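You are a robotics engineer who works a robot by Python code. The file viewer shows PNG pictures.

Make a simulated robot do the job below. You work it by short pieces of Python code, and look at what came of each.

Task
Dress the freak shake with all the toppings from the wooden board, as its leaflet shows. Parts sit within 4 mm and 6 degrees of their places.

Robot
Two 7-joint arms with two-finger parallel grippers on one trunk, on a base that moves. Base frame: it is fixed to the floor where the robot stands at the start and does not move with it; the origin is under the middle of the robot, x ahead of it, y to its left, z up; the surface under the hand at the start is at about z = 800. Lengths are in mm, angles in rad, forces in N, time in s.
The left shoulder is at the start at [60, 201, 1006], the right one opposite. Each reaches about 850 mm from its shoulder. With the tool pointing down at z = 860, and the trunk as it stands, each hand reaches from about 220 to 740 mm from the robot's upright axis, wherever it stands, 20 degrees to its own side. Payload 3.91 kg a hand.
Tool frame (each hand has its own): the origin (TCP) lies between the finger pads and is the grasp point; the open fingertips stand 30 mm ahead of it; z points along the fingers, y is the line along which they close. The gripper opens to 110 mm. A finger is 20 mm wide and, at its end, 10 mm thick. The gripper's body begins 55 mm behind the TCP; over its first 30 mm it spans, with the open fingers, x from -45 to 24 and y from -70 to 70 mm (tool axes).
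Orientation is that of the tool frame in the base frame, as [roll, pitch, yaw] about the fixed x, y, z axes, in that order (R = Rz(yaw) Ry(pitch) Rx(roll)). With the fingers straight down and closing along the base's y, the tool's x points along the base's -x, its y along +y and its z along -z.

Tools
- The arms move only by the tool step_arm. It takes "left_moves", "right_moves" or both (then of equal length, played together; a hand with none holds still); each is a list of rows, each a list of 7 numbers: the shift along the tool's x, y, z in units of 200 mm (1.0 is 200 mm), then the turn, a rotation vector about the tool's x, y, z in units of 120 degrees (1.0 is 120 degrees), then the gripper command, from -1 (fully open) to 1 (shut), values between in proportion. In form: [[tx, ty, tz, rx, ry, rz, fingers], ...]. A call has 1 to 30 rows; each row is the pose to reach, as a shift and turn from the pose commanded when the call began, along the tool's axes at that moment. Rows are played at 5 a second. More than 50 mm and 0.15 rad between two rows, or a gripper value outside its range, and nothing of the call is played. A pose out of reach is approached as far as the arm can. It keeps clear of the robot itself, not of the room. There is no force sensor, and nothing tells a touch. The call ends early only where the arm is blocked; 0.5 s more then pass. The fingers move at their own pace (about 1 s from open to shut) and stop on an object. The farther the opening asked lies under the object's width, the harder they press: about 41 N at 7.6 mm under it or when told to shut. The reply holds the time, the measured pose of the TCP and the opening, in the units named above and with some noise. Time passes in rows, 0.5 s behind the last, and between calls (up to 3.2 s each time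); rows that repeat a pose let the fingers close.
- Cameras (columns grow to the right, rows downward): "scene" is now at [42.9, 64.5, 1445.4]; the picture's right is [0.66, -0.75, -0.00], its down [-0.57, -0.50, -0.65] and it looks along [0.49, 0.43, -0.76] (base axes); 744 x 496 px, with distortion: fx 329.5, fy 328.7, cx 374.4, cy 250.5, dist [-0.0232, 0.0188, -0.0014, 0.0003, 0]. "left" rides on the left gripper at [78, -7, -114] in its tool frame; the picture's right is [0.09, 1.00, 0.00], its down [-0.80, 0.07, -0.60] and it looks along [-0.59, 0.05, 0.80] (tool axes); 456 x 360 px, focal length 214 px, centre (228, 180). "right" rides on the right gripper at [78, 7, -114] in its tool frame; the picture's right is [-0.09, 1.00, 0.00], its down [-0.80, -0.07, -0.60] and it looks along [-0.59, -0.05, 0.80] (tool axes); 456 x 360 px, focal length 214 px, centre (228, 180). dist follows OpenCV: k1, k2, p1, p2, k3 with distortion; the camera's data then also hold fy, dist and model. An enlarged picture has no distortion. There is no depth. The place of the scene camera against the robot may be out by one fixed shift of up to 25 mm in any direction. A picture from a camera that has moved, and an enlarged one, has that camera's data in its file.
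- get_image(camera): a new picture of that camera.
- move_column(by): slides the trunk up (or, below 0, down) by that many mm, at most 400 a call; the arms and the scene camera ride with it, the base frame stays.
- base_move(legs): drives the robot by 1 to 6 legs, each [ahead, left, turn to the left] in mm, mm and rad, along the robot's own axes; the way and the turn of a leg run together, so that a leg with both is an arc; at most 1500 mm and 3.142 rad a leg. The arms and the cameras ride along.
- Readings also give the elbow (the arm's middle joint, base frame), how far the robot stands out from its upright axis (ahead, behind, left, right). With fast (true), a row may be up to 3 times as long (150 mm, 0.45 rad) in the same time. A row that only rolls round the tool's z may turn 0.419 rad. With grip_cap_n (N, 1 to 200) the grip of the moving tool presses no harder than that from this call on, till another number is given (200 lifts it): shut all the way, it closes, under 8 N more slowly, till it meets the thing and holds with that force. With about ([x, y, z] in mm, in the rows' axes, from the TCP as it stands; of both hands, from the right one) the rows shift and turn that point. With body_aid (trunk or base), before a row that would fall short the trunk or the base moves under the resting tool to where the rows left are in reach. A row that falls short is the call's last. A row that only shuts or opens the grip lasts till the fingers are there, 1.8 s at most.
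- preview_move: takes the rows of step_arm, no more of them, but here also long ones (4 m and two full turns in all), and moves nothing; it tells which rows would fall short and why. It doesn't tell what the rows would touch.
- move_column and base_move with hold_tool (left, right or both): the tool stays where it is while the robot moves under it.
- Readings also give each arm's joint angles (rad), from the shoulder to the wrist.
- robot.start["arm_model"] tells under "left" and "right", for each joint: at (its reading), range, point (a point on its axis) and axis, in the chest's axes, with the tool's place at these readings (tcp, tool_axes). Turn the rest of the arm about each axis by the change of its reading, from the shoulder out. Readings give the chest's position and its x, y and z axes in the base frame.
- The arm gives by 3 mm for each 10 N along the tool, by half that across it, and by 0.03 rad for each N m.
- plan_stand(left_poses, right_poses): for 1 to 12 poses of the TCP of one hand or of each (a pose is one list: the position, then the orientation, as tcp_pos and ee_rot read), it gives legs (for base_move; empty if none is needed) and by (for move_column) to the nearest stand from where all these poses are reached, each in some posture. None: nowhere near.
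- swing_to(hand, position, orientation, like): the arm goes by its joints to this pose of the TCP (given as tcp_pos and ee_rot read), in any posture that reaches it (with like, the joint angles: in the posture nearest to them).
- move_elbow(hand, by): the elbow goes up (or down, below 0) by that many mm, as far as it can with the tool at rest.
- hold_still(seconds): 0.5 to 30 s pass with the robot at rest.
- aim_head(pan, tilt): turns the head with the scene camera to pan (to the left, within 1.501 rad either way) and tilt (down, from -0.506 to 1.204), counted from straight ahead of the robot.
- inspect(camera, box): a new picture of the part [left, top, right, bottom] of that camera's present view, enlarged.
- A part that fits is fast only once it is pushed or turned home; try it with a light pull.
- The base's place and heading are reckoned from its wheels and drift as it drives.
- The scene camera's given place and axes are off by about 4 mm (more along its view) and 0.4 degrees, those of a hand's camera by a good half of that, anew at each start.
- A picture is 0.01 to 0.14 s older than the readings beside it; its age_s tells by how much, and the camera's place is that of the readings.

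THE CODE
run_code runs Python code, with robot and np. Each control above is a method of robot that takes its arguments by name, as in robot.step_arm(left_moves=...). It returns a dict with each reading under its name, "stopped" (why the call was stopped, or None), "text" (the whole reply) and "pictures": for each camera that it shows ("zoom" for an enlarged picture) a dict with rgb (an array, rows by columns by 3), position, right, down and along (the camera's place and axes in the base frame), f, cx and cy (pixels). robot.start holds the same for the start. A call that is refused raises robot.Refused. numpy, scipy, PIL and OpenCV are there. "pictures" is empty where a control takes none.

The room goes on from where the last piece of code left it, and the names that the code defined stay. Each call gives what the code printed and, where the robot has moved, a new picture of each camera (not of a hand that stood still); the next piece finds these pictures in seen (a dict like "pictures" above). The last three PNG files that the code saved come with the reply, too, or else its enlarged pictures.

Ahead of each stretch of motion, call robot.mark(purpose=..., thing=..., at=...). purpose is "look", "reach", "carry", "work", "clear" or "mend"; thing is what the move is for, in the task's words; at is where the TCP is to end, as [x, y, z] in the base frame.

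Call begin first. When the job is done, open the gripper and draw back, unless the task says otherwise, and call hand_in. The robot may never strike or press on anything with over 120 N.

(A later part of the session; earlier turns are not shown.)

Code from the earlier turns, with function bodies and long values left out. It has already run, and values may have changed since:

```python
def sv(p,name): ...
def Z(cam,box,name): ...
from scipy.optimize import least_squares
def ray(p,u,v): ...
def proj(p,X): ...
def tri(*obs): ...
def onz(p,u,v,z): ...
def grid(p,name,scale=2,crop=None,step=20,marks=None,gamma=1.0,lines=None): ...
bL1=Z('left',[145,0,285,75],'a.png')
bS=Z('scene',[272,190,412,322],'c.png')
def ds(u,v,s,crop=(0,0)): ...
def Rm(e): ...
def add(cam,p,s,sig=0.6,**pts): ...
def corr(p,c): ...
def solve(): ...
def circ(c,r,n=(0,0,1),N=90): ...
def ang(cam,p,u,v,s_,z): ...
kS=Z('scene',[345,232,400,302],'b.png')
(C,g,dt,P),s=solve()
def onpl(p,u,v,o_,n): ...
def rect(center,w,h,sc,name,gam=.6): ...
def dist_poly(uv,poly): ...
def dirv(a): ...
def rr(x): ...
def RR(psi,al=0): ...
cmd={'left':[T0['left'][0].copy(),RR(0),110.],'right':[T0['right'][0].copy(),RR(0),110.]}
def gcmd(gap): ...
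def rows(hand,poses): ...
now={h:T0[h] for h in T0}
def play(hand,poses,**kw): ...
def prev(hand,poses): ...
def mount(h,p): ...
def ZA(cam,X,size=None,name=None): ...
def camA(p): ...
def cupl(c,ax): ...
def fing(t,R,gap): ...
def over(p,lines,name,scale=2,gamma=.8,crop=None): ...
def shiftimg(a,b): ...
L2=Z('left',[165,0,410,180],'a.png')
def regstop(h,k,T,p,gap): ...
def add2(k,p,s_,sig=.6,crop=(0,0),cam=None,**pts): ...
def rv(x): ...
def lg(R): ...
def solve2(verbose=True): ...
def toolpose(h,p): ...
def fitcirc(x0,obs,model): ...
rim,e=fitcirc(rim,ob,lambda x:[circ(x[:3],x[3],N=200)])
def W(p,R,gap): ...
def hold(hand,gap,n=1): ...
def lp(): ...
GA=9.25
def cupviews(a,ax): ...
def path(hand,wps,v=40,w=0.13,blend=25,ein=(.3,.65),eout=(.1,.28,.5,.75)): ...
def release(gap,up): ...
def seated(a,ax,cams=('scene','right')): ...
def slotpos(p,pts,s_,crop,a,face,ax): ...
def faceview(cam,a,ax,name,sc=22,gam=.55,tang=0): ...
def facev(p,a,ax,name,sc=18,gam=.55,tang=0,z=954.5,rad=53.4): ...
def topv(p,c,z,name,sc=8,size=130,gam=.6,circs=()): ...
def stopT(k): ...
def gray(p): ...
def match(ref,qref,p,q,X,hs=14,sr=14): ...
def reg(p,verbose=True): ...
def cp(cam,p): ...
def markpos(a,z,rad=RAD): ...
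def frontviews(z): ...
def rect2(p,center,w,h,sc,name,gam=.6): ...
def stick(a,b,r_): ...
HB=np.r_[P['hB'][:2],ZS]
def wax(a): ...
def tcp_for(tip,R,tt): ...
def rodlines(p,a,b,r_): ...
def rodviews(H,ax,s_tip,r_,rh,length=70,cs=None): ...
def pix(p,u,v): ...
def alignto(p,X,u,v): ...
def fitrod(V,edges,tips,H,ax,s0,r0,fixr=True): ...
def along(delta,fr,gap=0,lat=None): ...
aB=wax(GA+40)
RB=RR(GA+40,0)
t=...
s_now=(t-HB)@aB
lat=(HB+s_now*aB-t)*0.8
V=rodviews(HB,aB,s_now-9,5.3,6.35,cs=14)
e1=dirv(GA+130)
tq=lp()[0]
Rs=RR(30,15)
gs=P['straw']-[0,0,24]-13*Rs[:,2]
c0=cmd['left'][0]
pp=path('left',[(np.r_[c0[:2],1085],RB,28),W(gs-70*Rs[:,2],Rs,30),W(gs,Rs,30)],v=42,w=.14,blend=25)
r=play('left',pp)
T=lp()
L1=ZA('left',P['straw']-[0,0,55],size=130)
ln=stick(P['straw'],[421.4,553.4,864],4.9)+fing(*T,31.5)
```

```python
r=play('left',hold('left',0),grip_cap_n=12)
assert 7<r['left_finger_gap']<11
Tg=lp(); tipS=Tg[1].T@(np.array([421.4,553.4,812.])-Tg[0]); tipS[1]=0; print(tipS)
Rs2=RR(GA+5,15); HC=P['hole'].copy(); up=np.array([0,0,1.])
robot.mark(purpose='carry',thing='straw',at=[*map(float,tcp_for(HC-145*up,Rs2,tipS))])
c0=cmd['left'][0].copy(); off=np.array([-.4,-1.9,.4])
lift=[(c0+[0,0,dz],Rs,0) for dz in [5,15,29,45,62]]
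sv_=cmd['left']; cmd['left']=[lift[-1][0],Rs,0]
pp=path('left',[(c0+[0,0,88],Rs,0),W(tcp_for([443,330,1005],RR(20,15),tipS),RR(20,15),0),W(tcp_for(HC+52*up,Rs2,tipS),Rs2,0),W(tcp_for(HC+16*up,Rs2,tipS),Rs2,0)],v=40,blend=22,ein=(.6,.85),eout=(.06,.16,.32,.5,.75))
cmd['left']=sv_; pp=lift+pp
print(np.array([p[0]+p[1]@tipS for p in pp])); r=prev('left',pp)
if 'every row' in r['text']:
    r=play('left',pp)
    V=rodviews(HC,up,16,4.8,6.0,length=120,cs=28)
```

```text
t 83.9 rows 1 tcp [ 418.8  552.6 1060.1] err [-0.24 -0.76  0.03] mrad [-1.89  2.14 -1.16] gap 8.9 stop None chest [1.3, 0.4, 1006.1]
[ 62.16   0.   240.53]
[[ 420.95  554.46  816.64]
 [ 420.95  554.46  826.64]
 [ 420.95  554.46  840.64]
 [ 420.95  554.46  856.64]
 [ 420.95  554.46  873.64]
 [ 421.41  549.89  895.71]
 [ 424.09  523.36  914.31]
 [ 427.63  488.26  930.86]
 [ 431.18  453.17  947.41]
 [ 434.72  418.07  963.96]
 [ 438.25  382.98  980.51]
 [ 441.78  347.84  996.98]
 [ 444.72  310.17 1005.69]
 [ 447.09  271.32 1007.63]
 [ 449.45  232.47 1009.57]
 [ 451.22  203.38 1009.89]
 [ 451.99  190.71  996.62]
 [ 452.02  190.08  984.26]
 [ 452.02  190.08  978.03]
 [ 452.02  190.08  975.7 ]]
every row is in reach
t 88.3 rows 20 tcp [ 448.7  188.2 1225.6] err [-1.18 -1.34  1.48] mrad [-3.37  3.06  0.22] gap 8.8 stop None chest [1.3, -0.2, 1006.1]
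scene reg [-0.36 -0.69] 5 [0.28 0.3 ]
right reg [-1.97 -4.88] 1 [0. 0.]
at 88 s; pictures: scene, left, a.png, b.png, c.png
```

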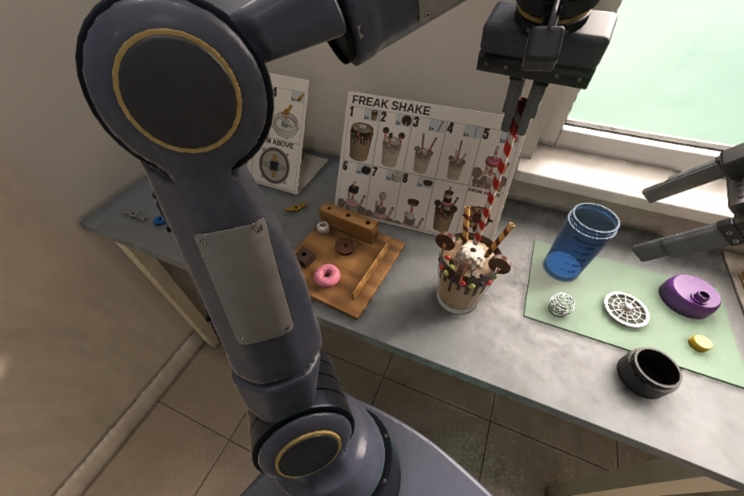

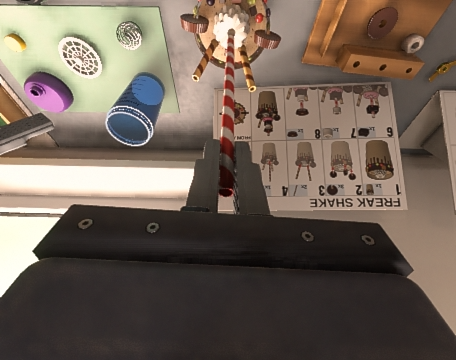

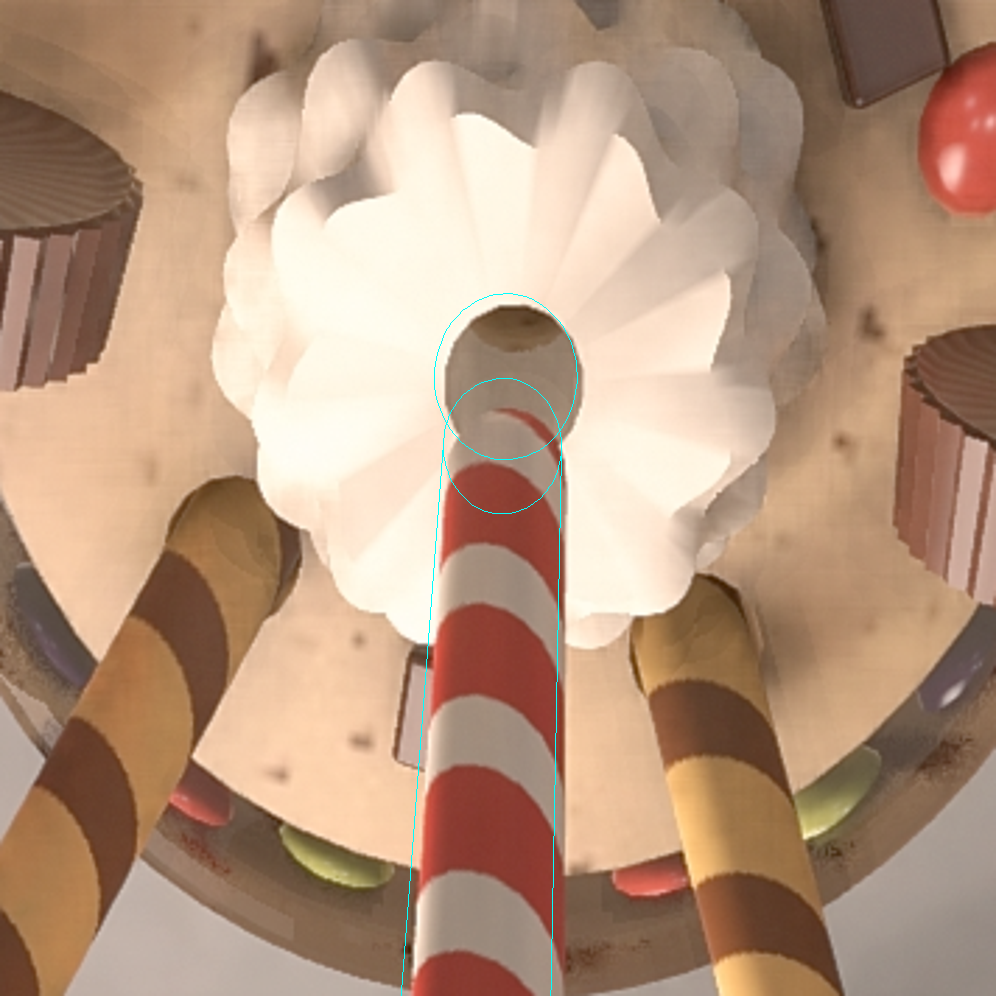

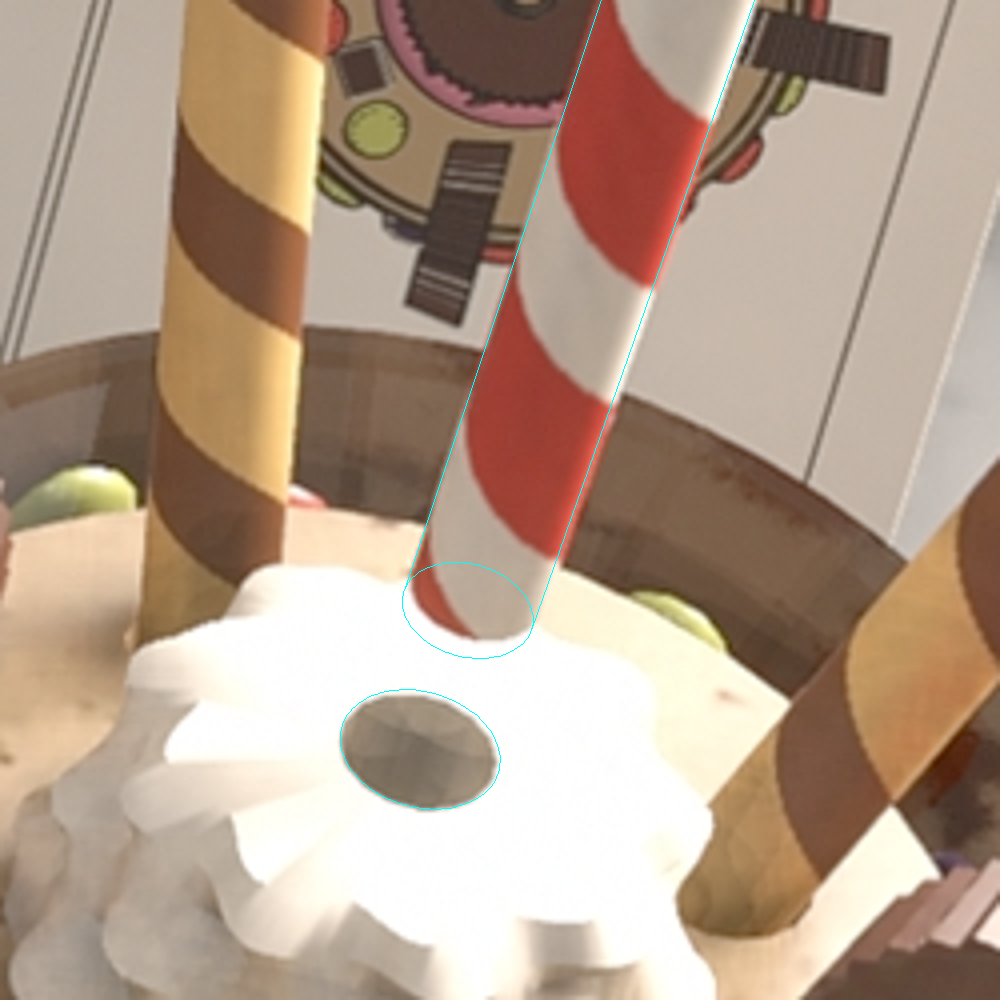

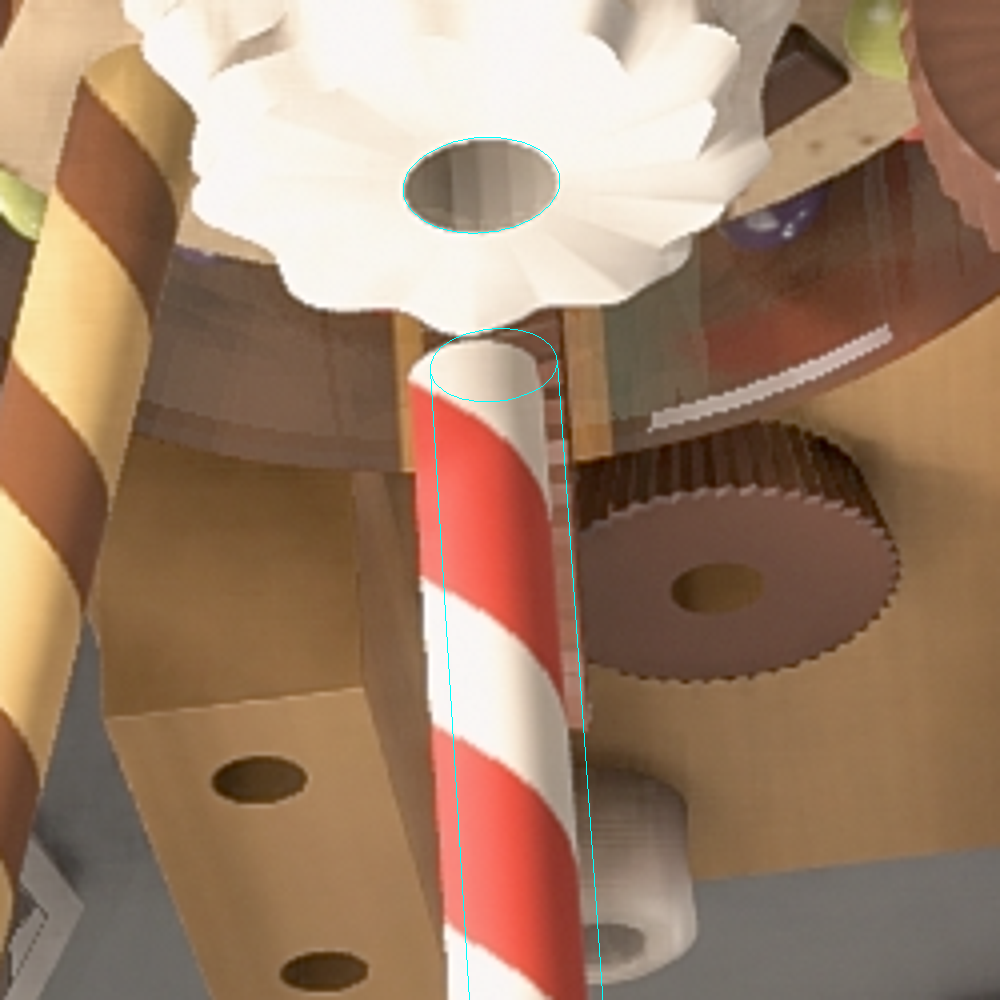

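```python
alignto(V['left'],HC,513.5,386); alignto(V['right'],HC,481.5,186); alignto(V['scene'],HC,420,752)
t,d=fitrod(V,{'left':[(444,510),(434,650),(425,815),(413,990),(565,480),(565,690),(565,900)],
 'scene':[(413,580),(467,425),(517,275),(558,150),(603,10),(566,560),(617,405),(655,288),(713,125)],
 'right':[(409,385),(421,577),(431,727),(446,925),(541,385),(552,525),(567,705),(579,860)]},
 {'left':[(507,408)],'scene':[(482,640)],'right':[(478,341)]},HC,up,17,5)
for cam,n in [('scene','a.png'),('right','b.png')]:
    p=ZA(cam,HC+120*up,size=150); p['shift']=V[cam]['shift']*p['f']/V[cam]['f']
    uv=proj(cp(cam,p),HC+120*up); over(p,rodlines(p,t,t+230*d,5),n,2.4,crop=(uv[0]-130,0,uv[0]+130,np.asarray(p['rgb']).shape[0]))
T=lp(); print(T[1].T@(t-T[0]),tipS)
```

```text
tip off e1,e2,s [-0.01  1.46 17.11] ang deg [ 0.31 -0.35] r 4.891182656944013 rms 0.15500692383987408 e1 [0. 1. 0.] e2 [1. 0. 0.] tip [453.09 188.17 977.2 ]
[ 59.36  -0.78 240.94] [ 62.16   0.   240.53]
at 88 s; pictures: a.png, b.png
```

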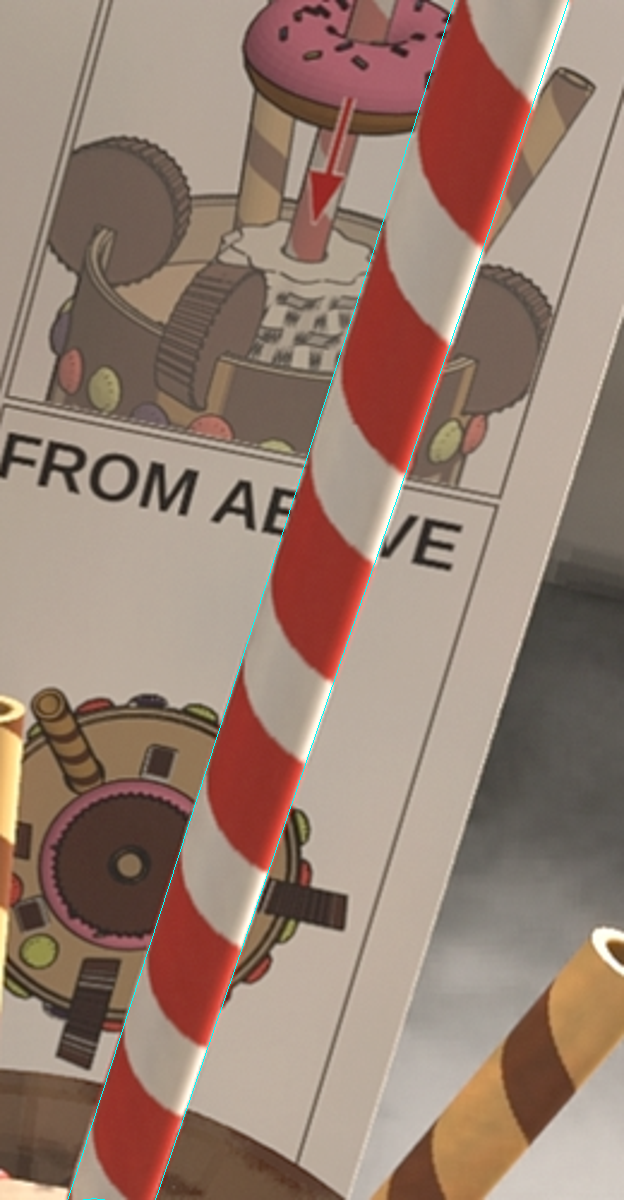

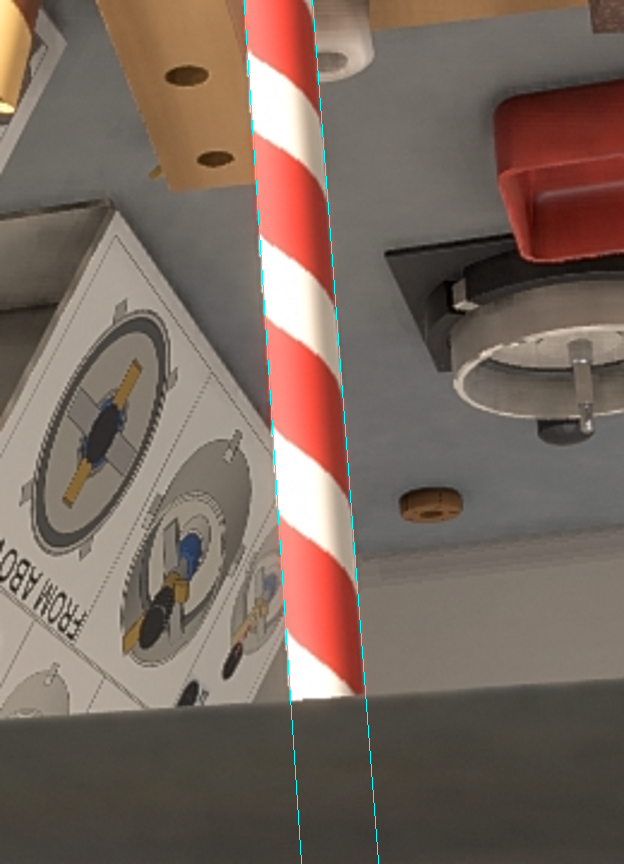

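```python
tipS=np.array([59.4,-.8,240.9])
tipc=cmd['left'][0]+cmd['left'][1]@tipS
Rs3=rv(np.radians([0.22,0.4,0]))@Rs2
lat=np.r_[(HC-t)[:2],0]*0.9
pp=[(tipc+lat*f_-k*up-Rs3@tipS,Rs3,0) for f_,k in [(.6,3),(1,8),(1,12),(1,14)]]
r=play('left',pp)
V=rodviews(HC,up,3,4.9,5.85,length=120,cs=22)
```

```text
t 89.3 rows 4 tcp [ 449.3  186.6 1211.5] err [-1.   -2.    1.36] mrad [-1.    3.85 -0.68] gap 8.8 stop None chest [1.3, -0.2, 1006.1]
scene reg [-0.07 -0.33] 4 [0.07 0.09]
right reg [0. 0.] 0
at 89 s; pictures: scene, left, a.png, b.png, c.png
```

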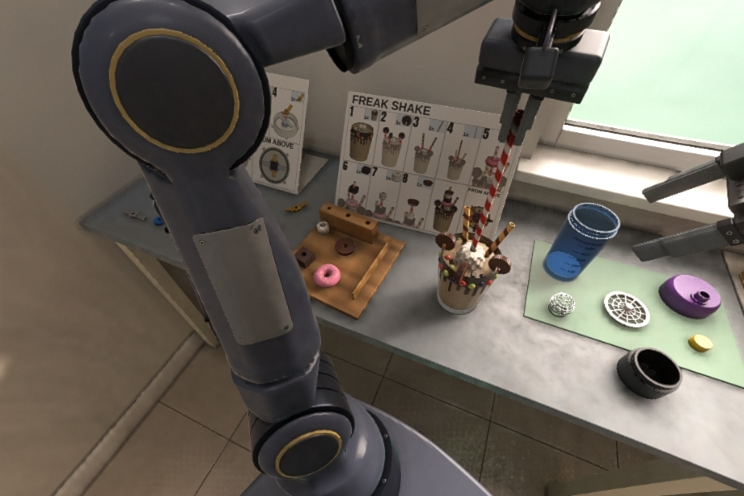

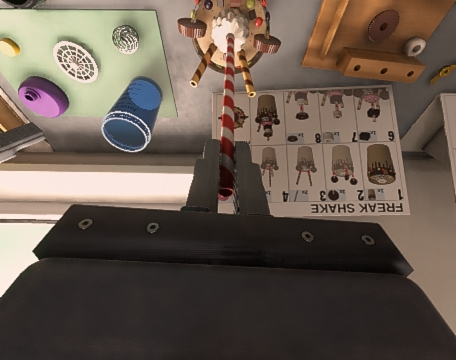

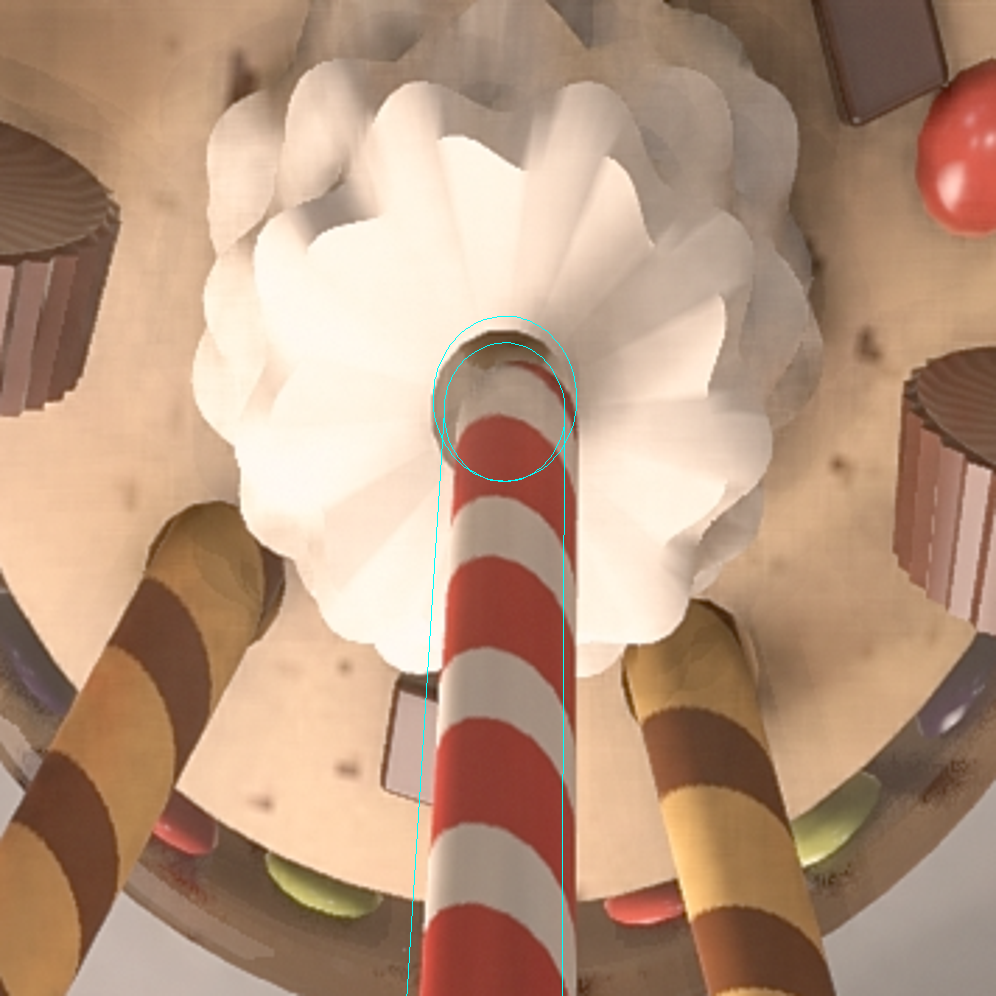

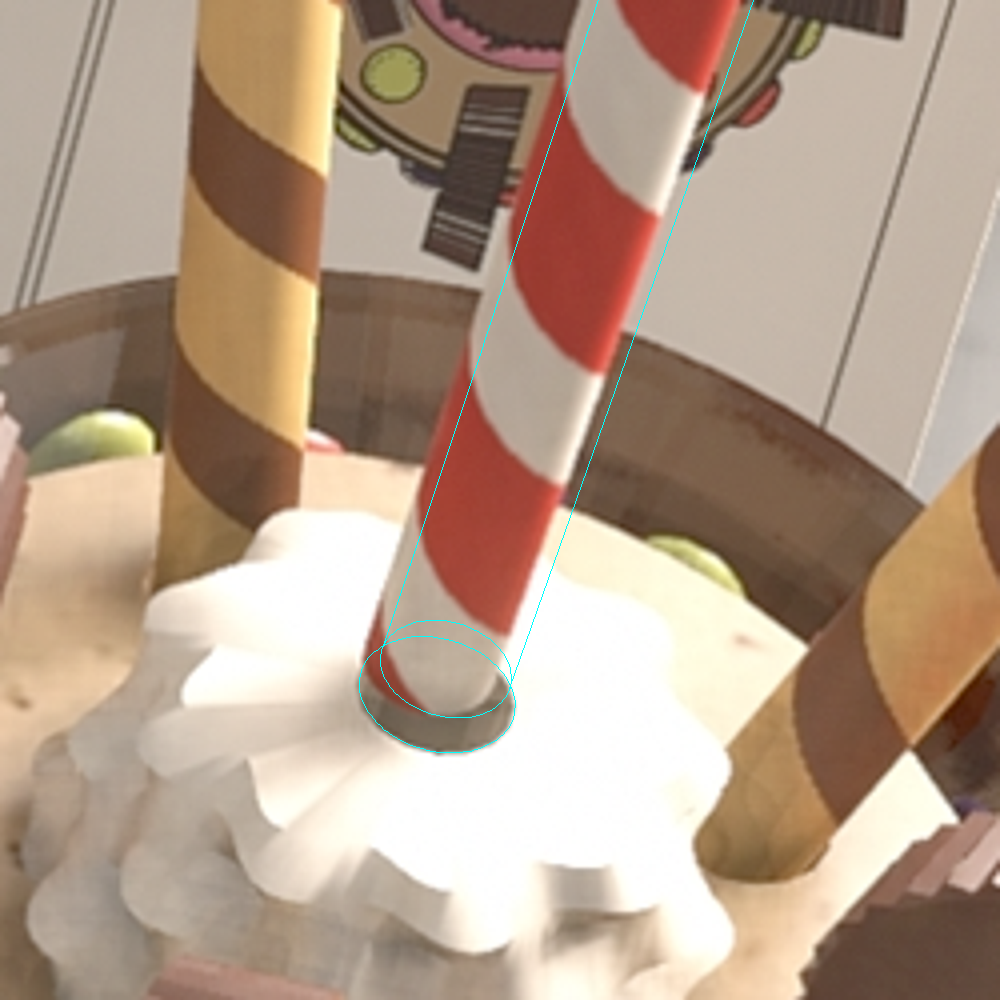

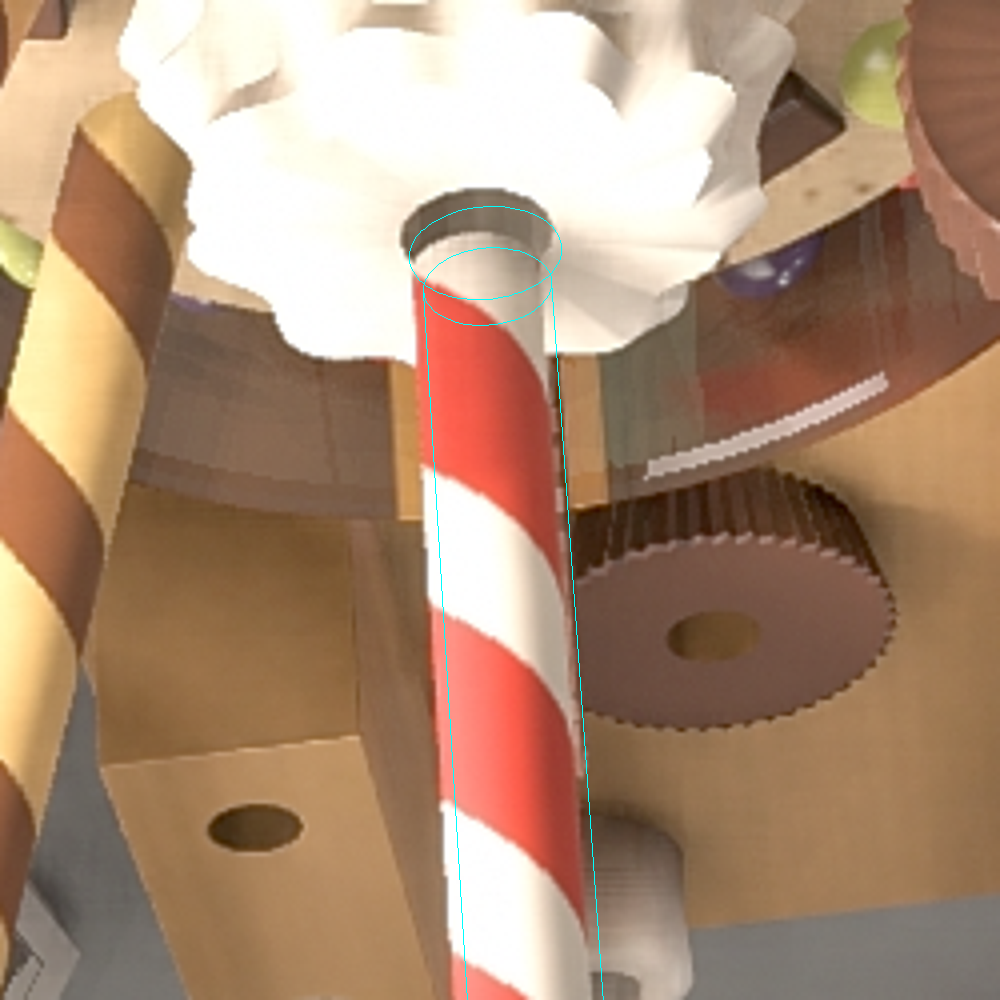

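```python
alignto(V['left'],HC,503.5,413); alignto(V['right'],HC,477,235); alignto(V['scene'],HC,438,695)
t,d=fitrod(V,{'left':[(456,455),(447,600),(437,770),(423,960),(577,440),(577,640),(576,850)],
 'scene':[(366,655),(419,500),(468,345),(510,222),(560,70),(513,635),(564,483),(603,372),(661,212),(700,92)],
 'right':[(413,280),(422,465),(431,603),(442,800),(544,300),(552,430),(566,600),(583,900)]},
 {'left':[(517,361)],'scene':[(440,714)],'right':[(480,232)]},HC,up,3,5)
lat=np.r_[(HC-t)[:2],0]*0.8
assert np.linalg.norm(lat)<1.5
c0=cmd['left'][0].copy(); tq=lp()[0]; s0=t[2]-HC[2]
r=play('left',[(c0+lat-k*up,Rs3,0) for k in [.2,1.2,3.5,6.5,8.5]])
print('advance',(tq-lp()[0])[2])
V=rodviews(HC,up,0,4.9,5.85,length=120,cs=22)
```

```text
tip off e1,e2,s [1.24 0.04 2.4 ] ang deg [-0.02  0.19] r 4.867486305565055 rms 0.11208907646169688 e1 [0. 1. 0.] e2 [1. 0. 0.] tip [451.67 189.43 962.5 ]
t 90.5 rows 5 tcp [ 449.6  186.4 1203.1] err [-0.66 -1.2   1.46] mrad [-1.    3.85 -0.68] gap 8.8 stop None chest [1.3, -0.2, 1006.1]
advance 7.960373683034504
scene reg [ 0.16 -0.27] 4 [0.06 0.23]
right reg [0. 0.] 0
at 91 s; pictures: scene, left, a.png, b.png, c.png
```

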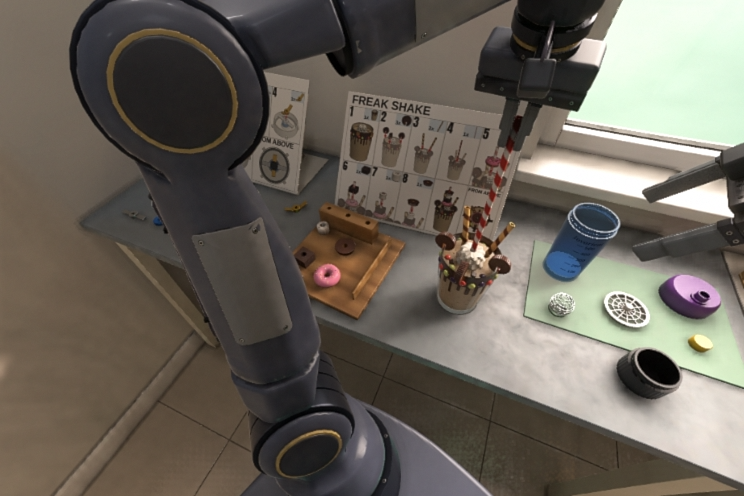

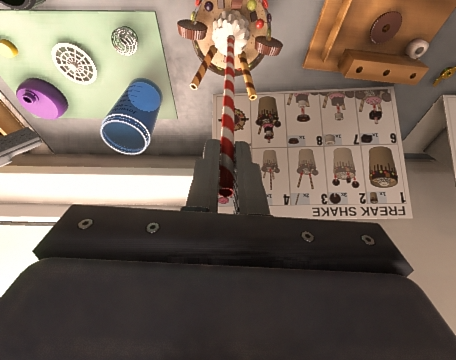

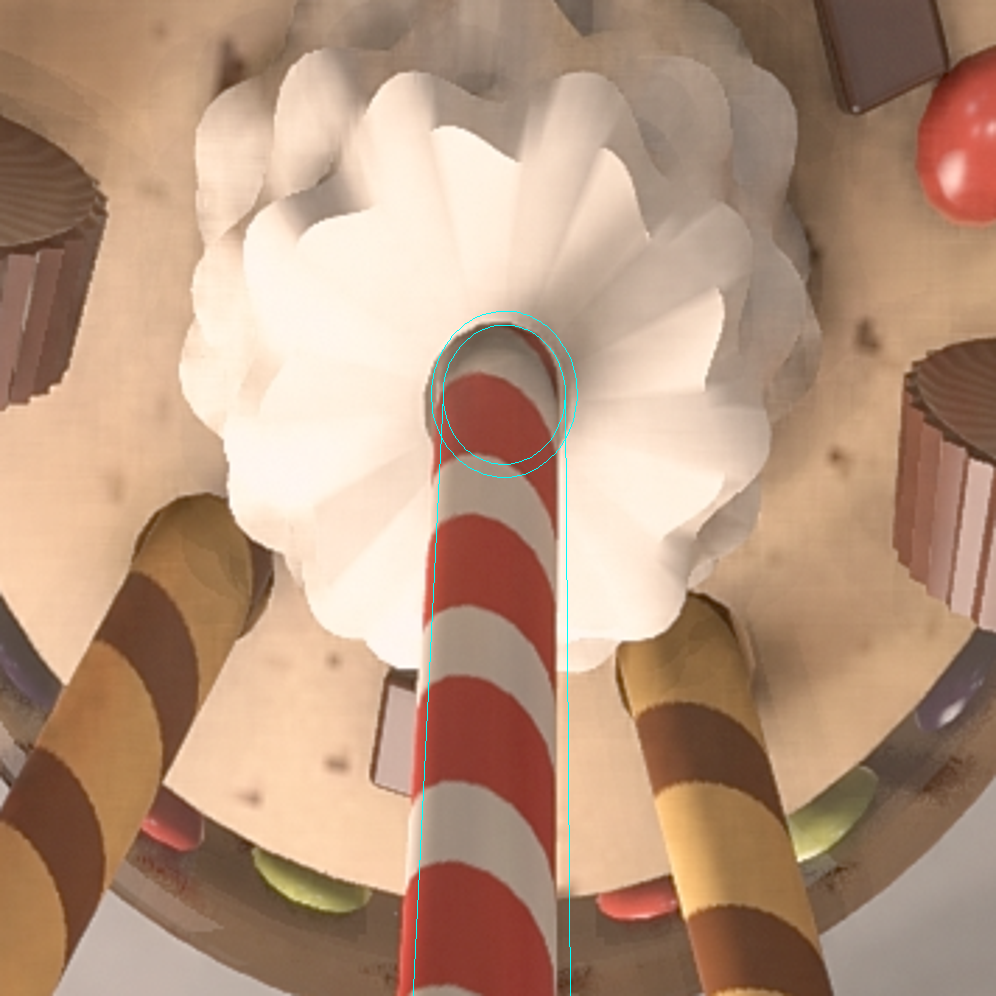

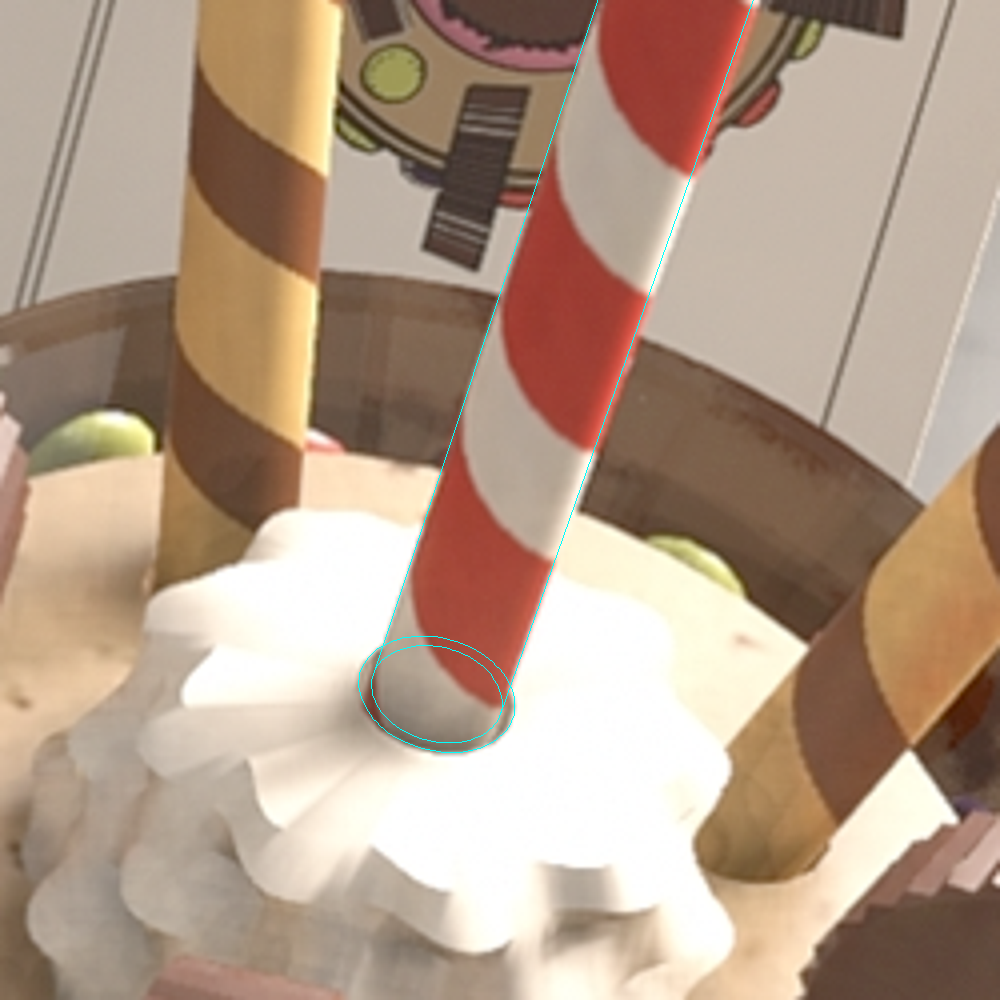

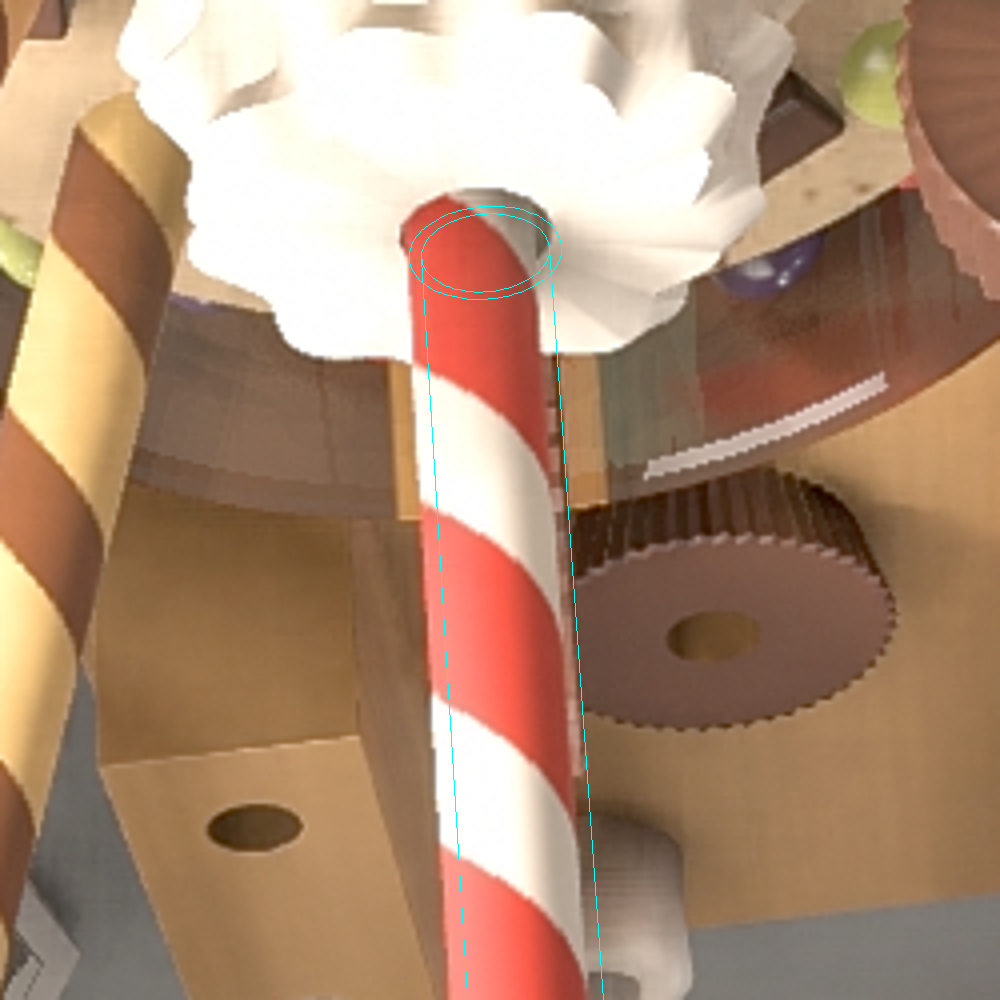

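```python
c0=cmd['left'][0].copy(); tq=lp()[0]
ks=[5,15,28,42,56,70,84,98,111,122,130,135,138,139.8]
r=play('left',[(c0+np.array([-.7,.5,0])*k/140-k*up,Rs3,0) for k in ks])
print('advance',(tq-lp()[0])[2], lp()[0])
for cam,n in [('scene','b.png'),('right','c.png')]:
    p=ZA(cam,HC+[0,0,45],size=200)
    if cam=='scene': reg(p)
    over(p,rodlines(p,HC+115*up,HC,4.9),n,1.5 if cam=='scene' else 2.4)
Ls=ZA('left',lp()[0]+Rs3@[0,0,20],size=80); grid(Ls,'a.png',2)
```

```text
t 93.6 rows 14 tcp [ 448.   186.5 1064.1] err [-1.56 -1.6   2.26] mrad [-2.39  1.43 -1.19] gap 8.8 stop None chest [0.4, 0.1, 1005.5]
advance 138.28582080765864 [ 448.39  186.55 1064.57]
scene reg [-0.32  0.04] 3 [0.05 0.11]
at 94 s; pictures: scene, left, b.png, c.png, a.png
```

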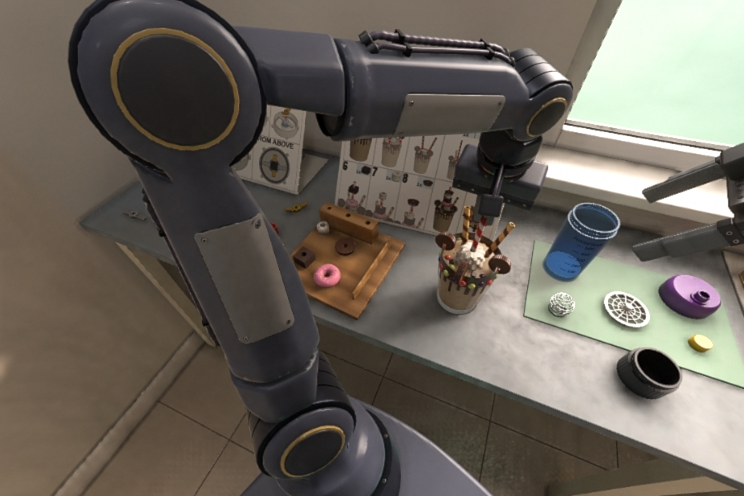

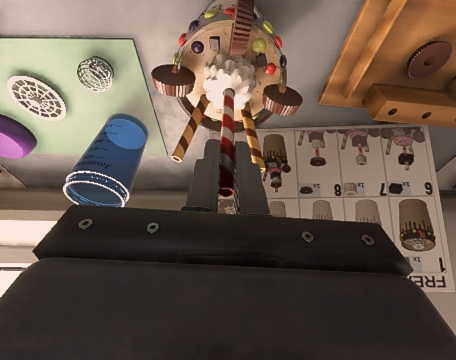

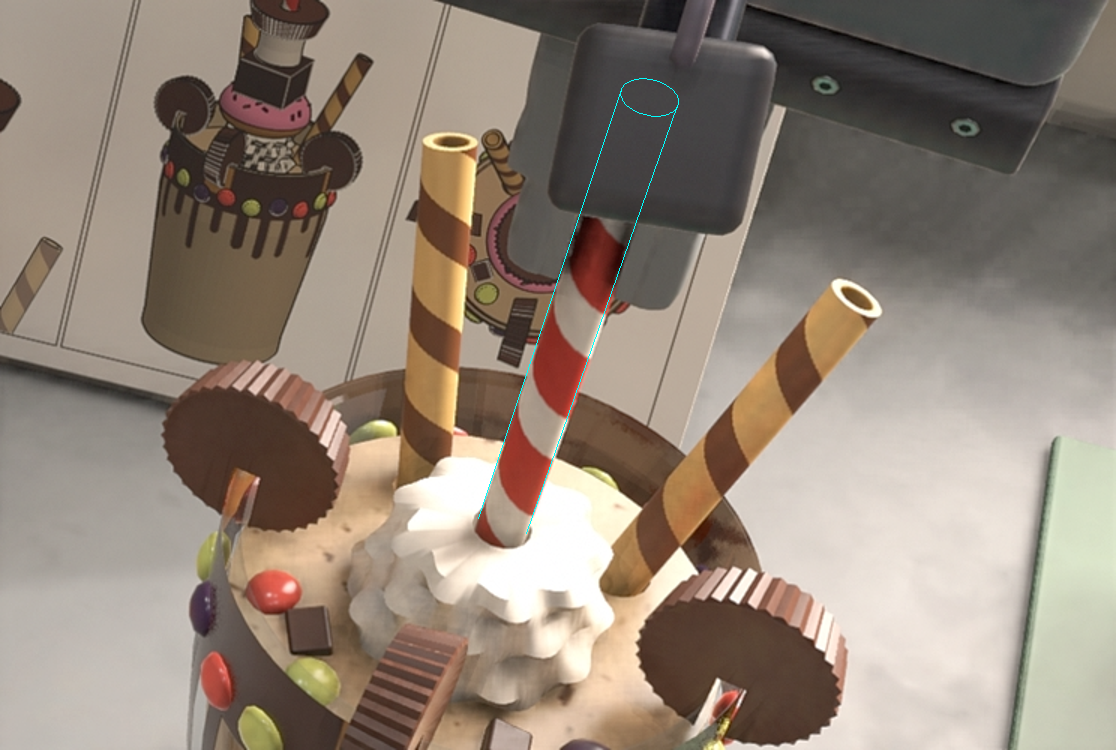

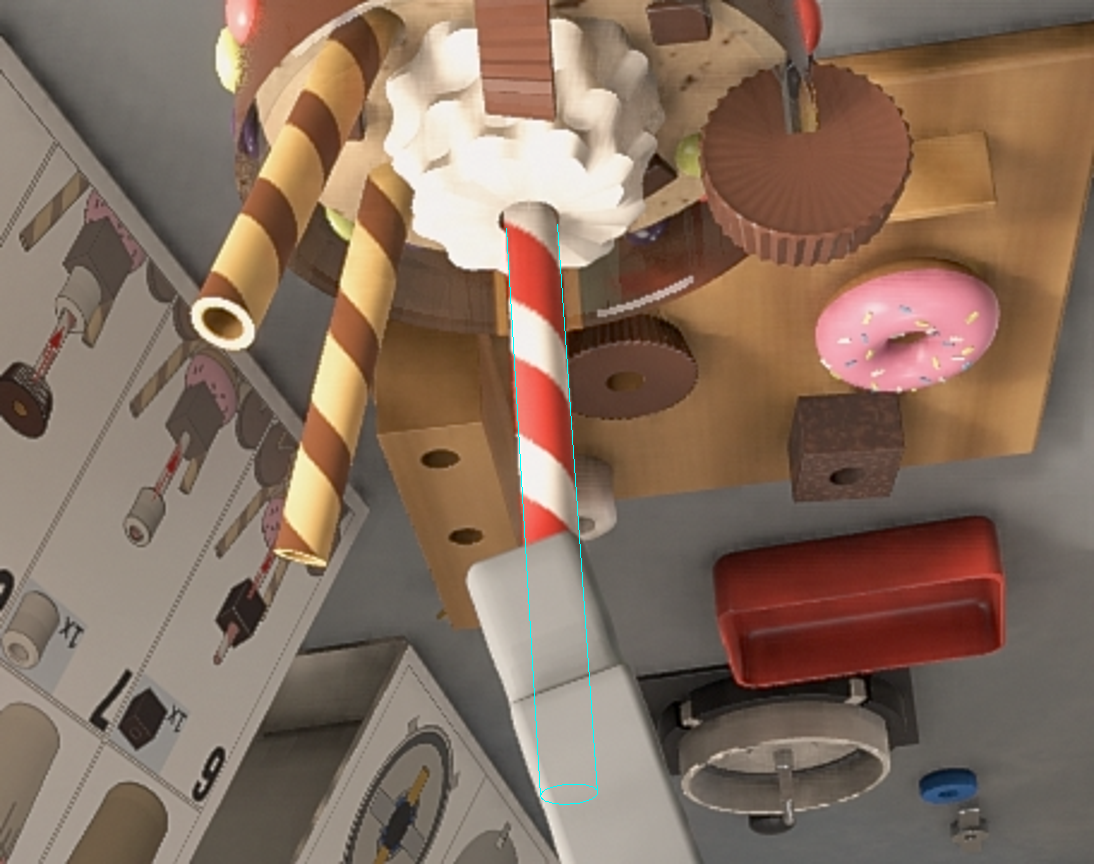

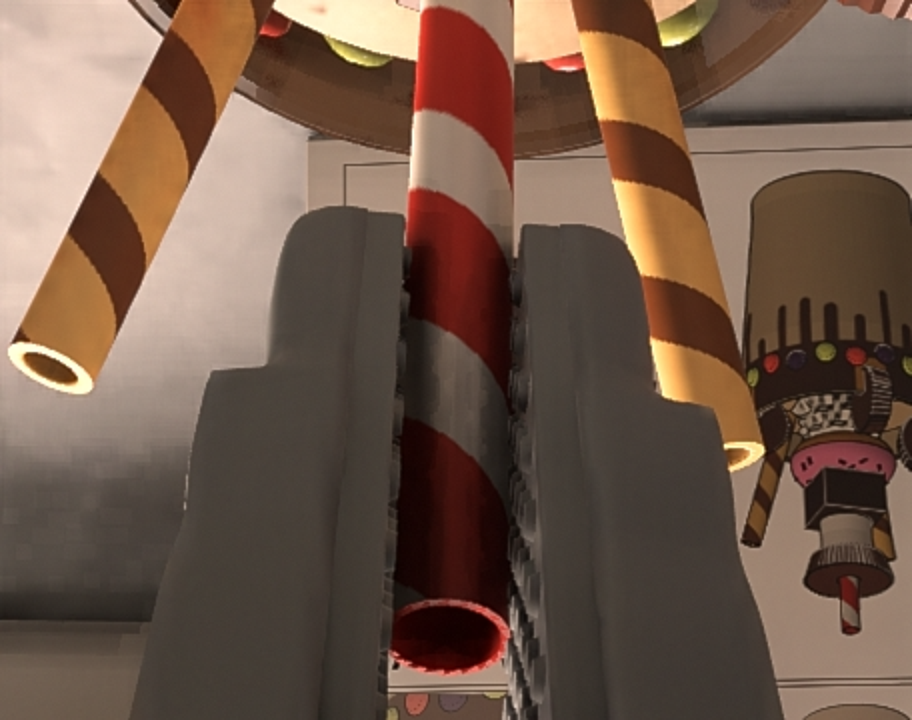

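```python
L2['T']=stopT(('left',2)); bL1['cam']='left'; bL1['T']=stopT(('left',0)); bS['cam']='scene'; kS['cam']='scene'
def torus_res(x,obs):
    c=x[:3]; R_,r_=x[3:5]; ring=circ(c,R_,N=360); out=[]
    for p,s_,pts in obs:
        q=cp(p['cam'],p)
        for uv in pts:
            o,d=ray(q,*ds(*uv,s_)); out.append(np.linalg.norm(np.cross(ring-o,d),axis=1).min()-r_)
    return out
obs=[(L2,3,[(135,60),(559,60),(345,331),(200,255),(480,255),(301,90),(393,90),(347,31),(347,149)]),
(bL1,2.5,[(411,220),(675,228),(540,65),(548,388),(513,233),(572,233),(542,198),(542,270)]),
(kS,2,[(290,615),(100,458),(230,508),(57,612),(140,606),(100,578),(95,640)])]
f=least_squares(torus_res,[300,423,824.7,17.5,11.5],args=(obs,)); print(f.x,np.std(f.fun)); don=f.x
for k in ['brh','br1','br2','br3','br4','cuph','mh','blk1','blk3','blk1b']: print(k,P[k])
def dia(p,s_,pts,z):
    X=np.array([onz(cp(p['cam'],p),*ds(u,v,s_),z) for u,v in pts]); return np.linalg.norm(X[0]-X[1]),np.linalg.norm(X[2]-X[3])
print('brownie hole',dia(bL1,2.5,[(859,278),(919,278),(889,242),(889,314)],P['brh'][2]))
print('cup hole',dia(bL1,2.5,[(626,671),(677,671),(651,644),(651,698)],P['cuph'][2]),'cup',dia(bL1,2.5,[(554,668),(750,668),(652,562),(652,773)],P['cuph'][2]))
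print('marsh hole',dia(bL1,2.5,[(949,734),(1001,734),(975,708),(975,761)],P['mh'][2]),'marsh',dia(bL1,2.5,[(911,728),(1035,728),(973,658),(973,794)],830))
```

```text
[292.97 430.55 825.5   17.98  11.08] 0.7770928798995772
brh [294.13 508.19 835.84]
br1 [278.63 487.73 833.89]
br2 [274.34 523.55 835.53]
br3 [309.74 528.58 834.51]
br4 [313.61 492.42 833.76]
cuph [381.95 461.97 825.9 ]
mh [387.26 545.28 836.87]
blk1 [435.86 424.14 863.58]
blk3 [401.33 569.1  862.1 ]
blk1b [435.25 424.04 813.4 ]
brownie hole (np.float64(13.342719170319404), np.float64(13.268828469650247))
cup hole (np.float64(13.033419872552285), np.float64(12.831551848459798)) cup (np.float64(50.04142216420283), np.float64(50.07905259080853))
marsh hole (np.float64(13.245270703562625), np.float64(12.881466798465272)) marsh (np.float64(31.987223115409343), np.float64(33.36758289474478))
at 94 s; pictures: none, as the robot has not moved
```

```python
print(f.fun)
def torl(c,R_=17.75,r_=11.25,ax=(0,0,1)):
    ax=np.array(ax,float); return [circ(c,R_+r_,ax),circ(c,R_-r_,ax),circ(np.array(c)+r_*ax,R_,ax)]
over(L2,torl(don[:3]),'a.png',3,crop=(0,0,230,130))
p=ZA('scene',don[:3]); uv=proj(cp('scene',p),don[:3]); over(p,torl(don[:3]),'b.png',4,crop=(uv[0]-110,uv[1]-100,uv[0]+110,uv[1]+100))
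over(bL1,torl(don[:3]),'c.png',5,crop=(150,15,290,165))
```

```text
[ 0.03  0.39  0.49  0.23 -1.1   0.65  0.31  0.66  0.06  0.4   0.55  0.27  0.64  0.1   0.41  0.62 -0.04  0.83 -0.86 -1.73 -0.33  0.29 -2.34 -0.55]
at 94 s; pictures: a.png, b.png, c.png
```

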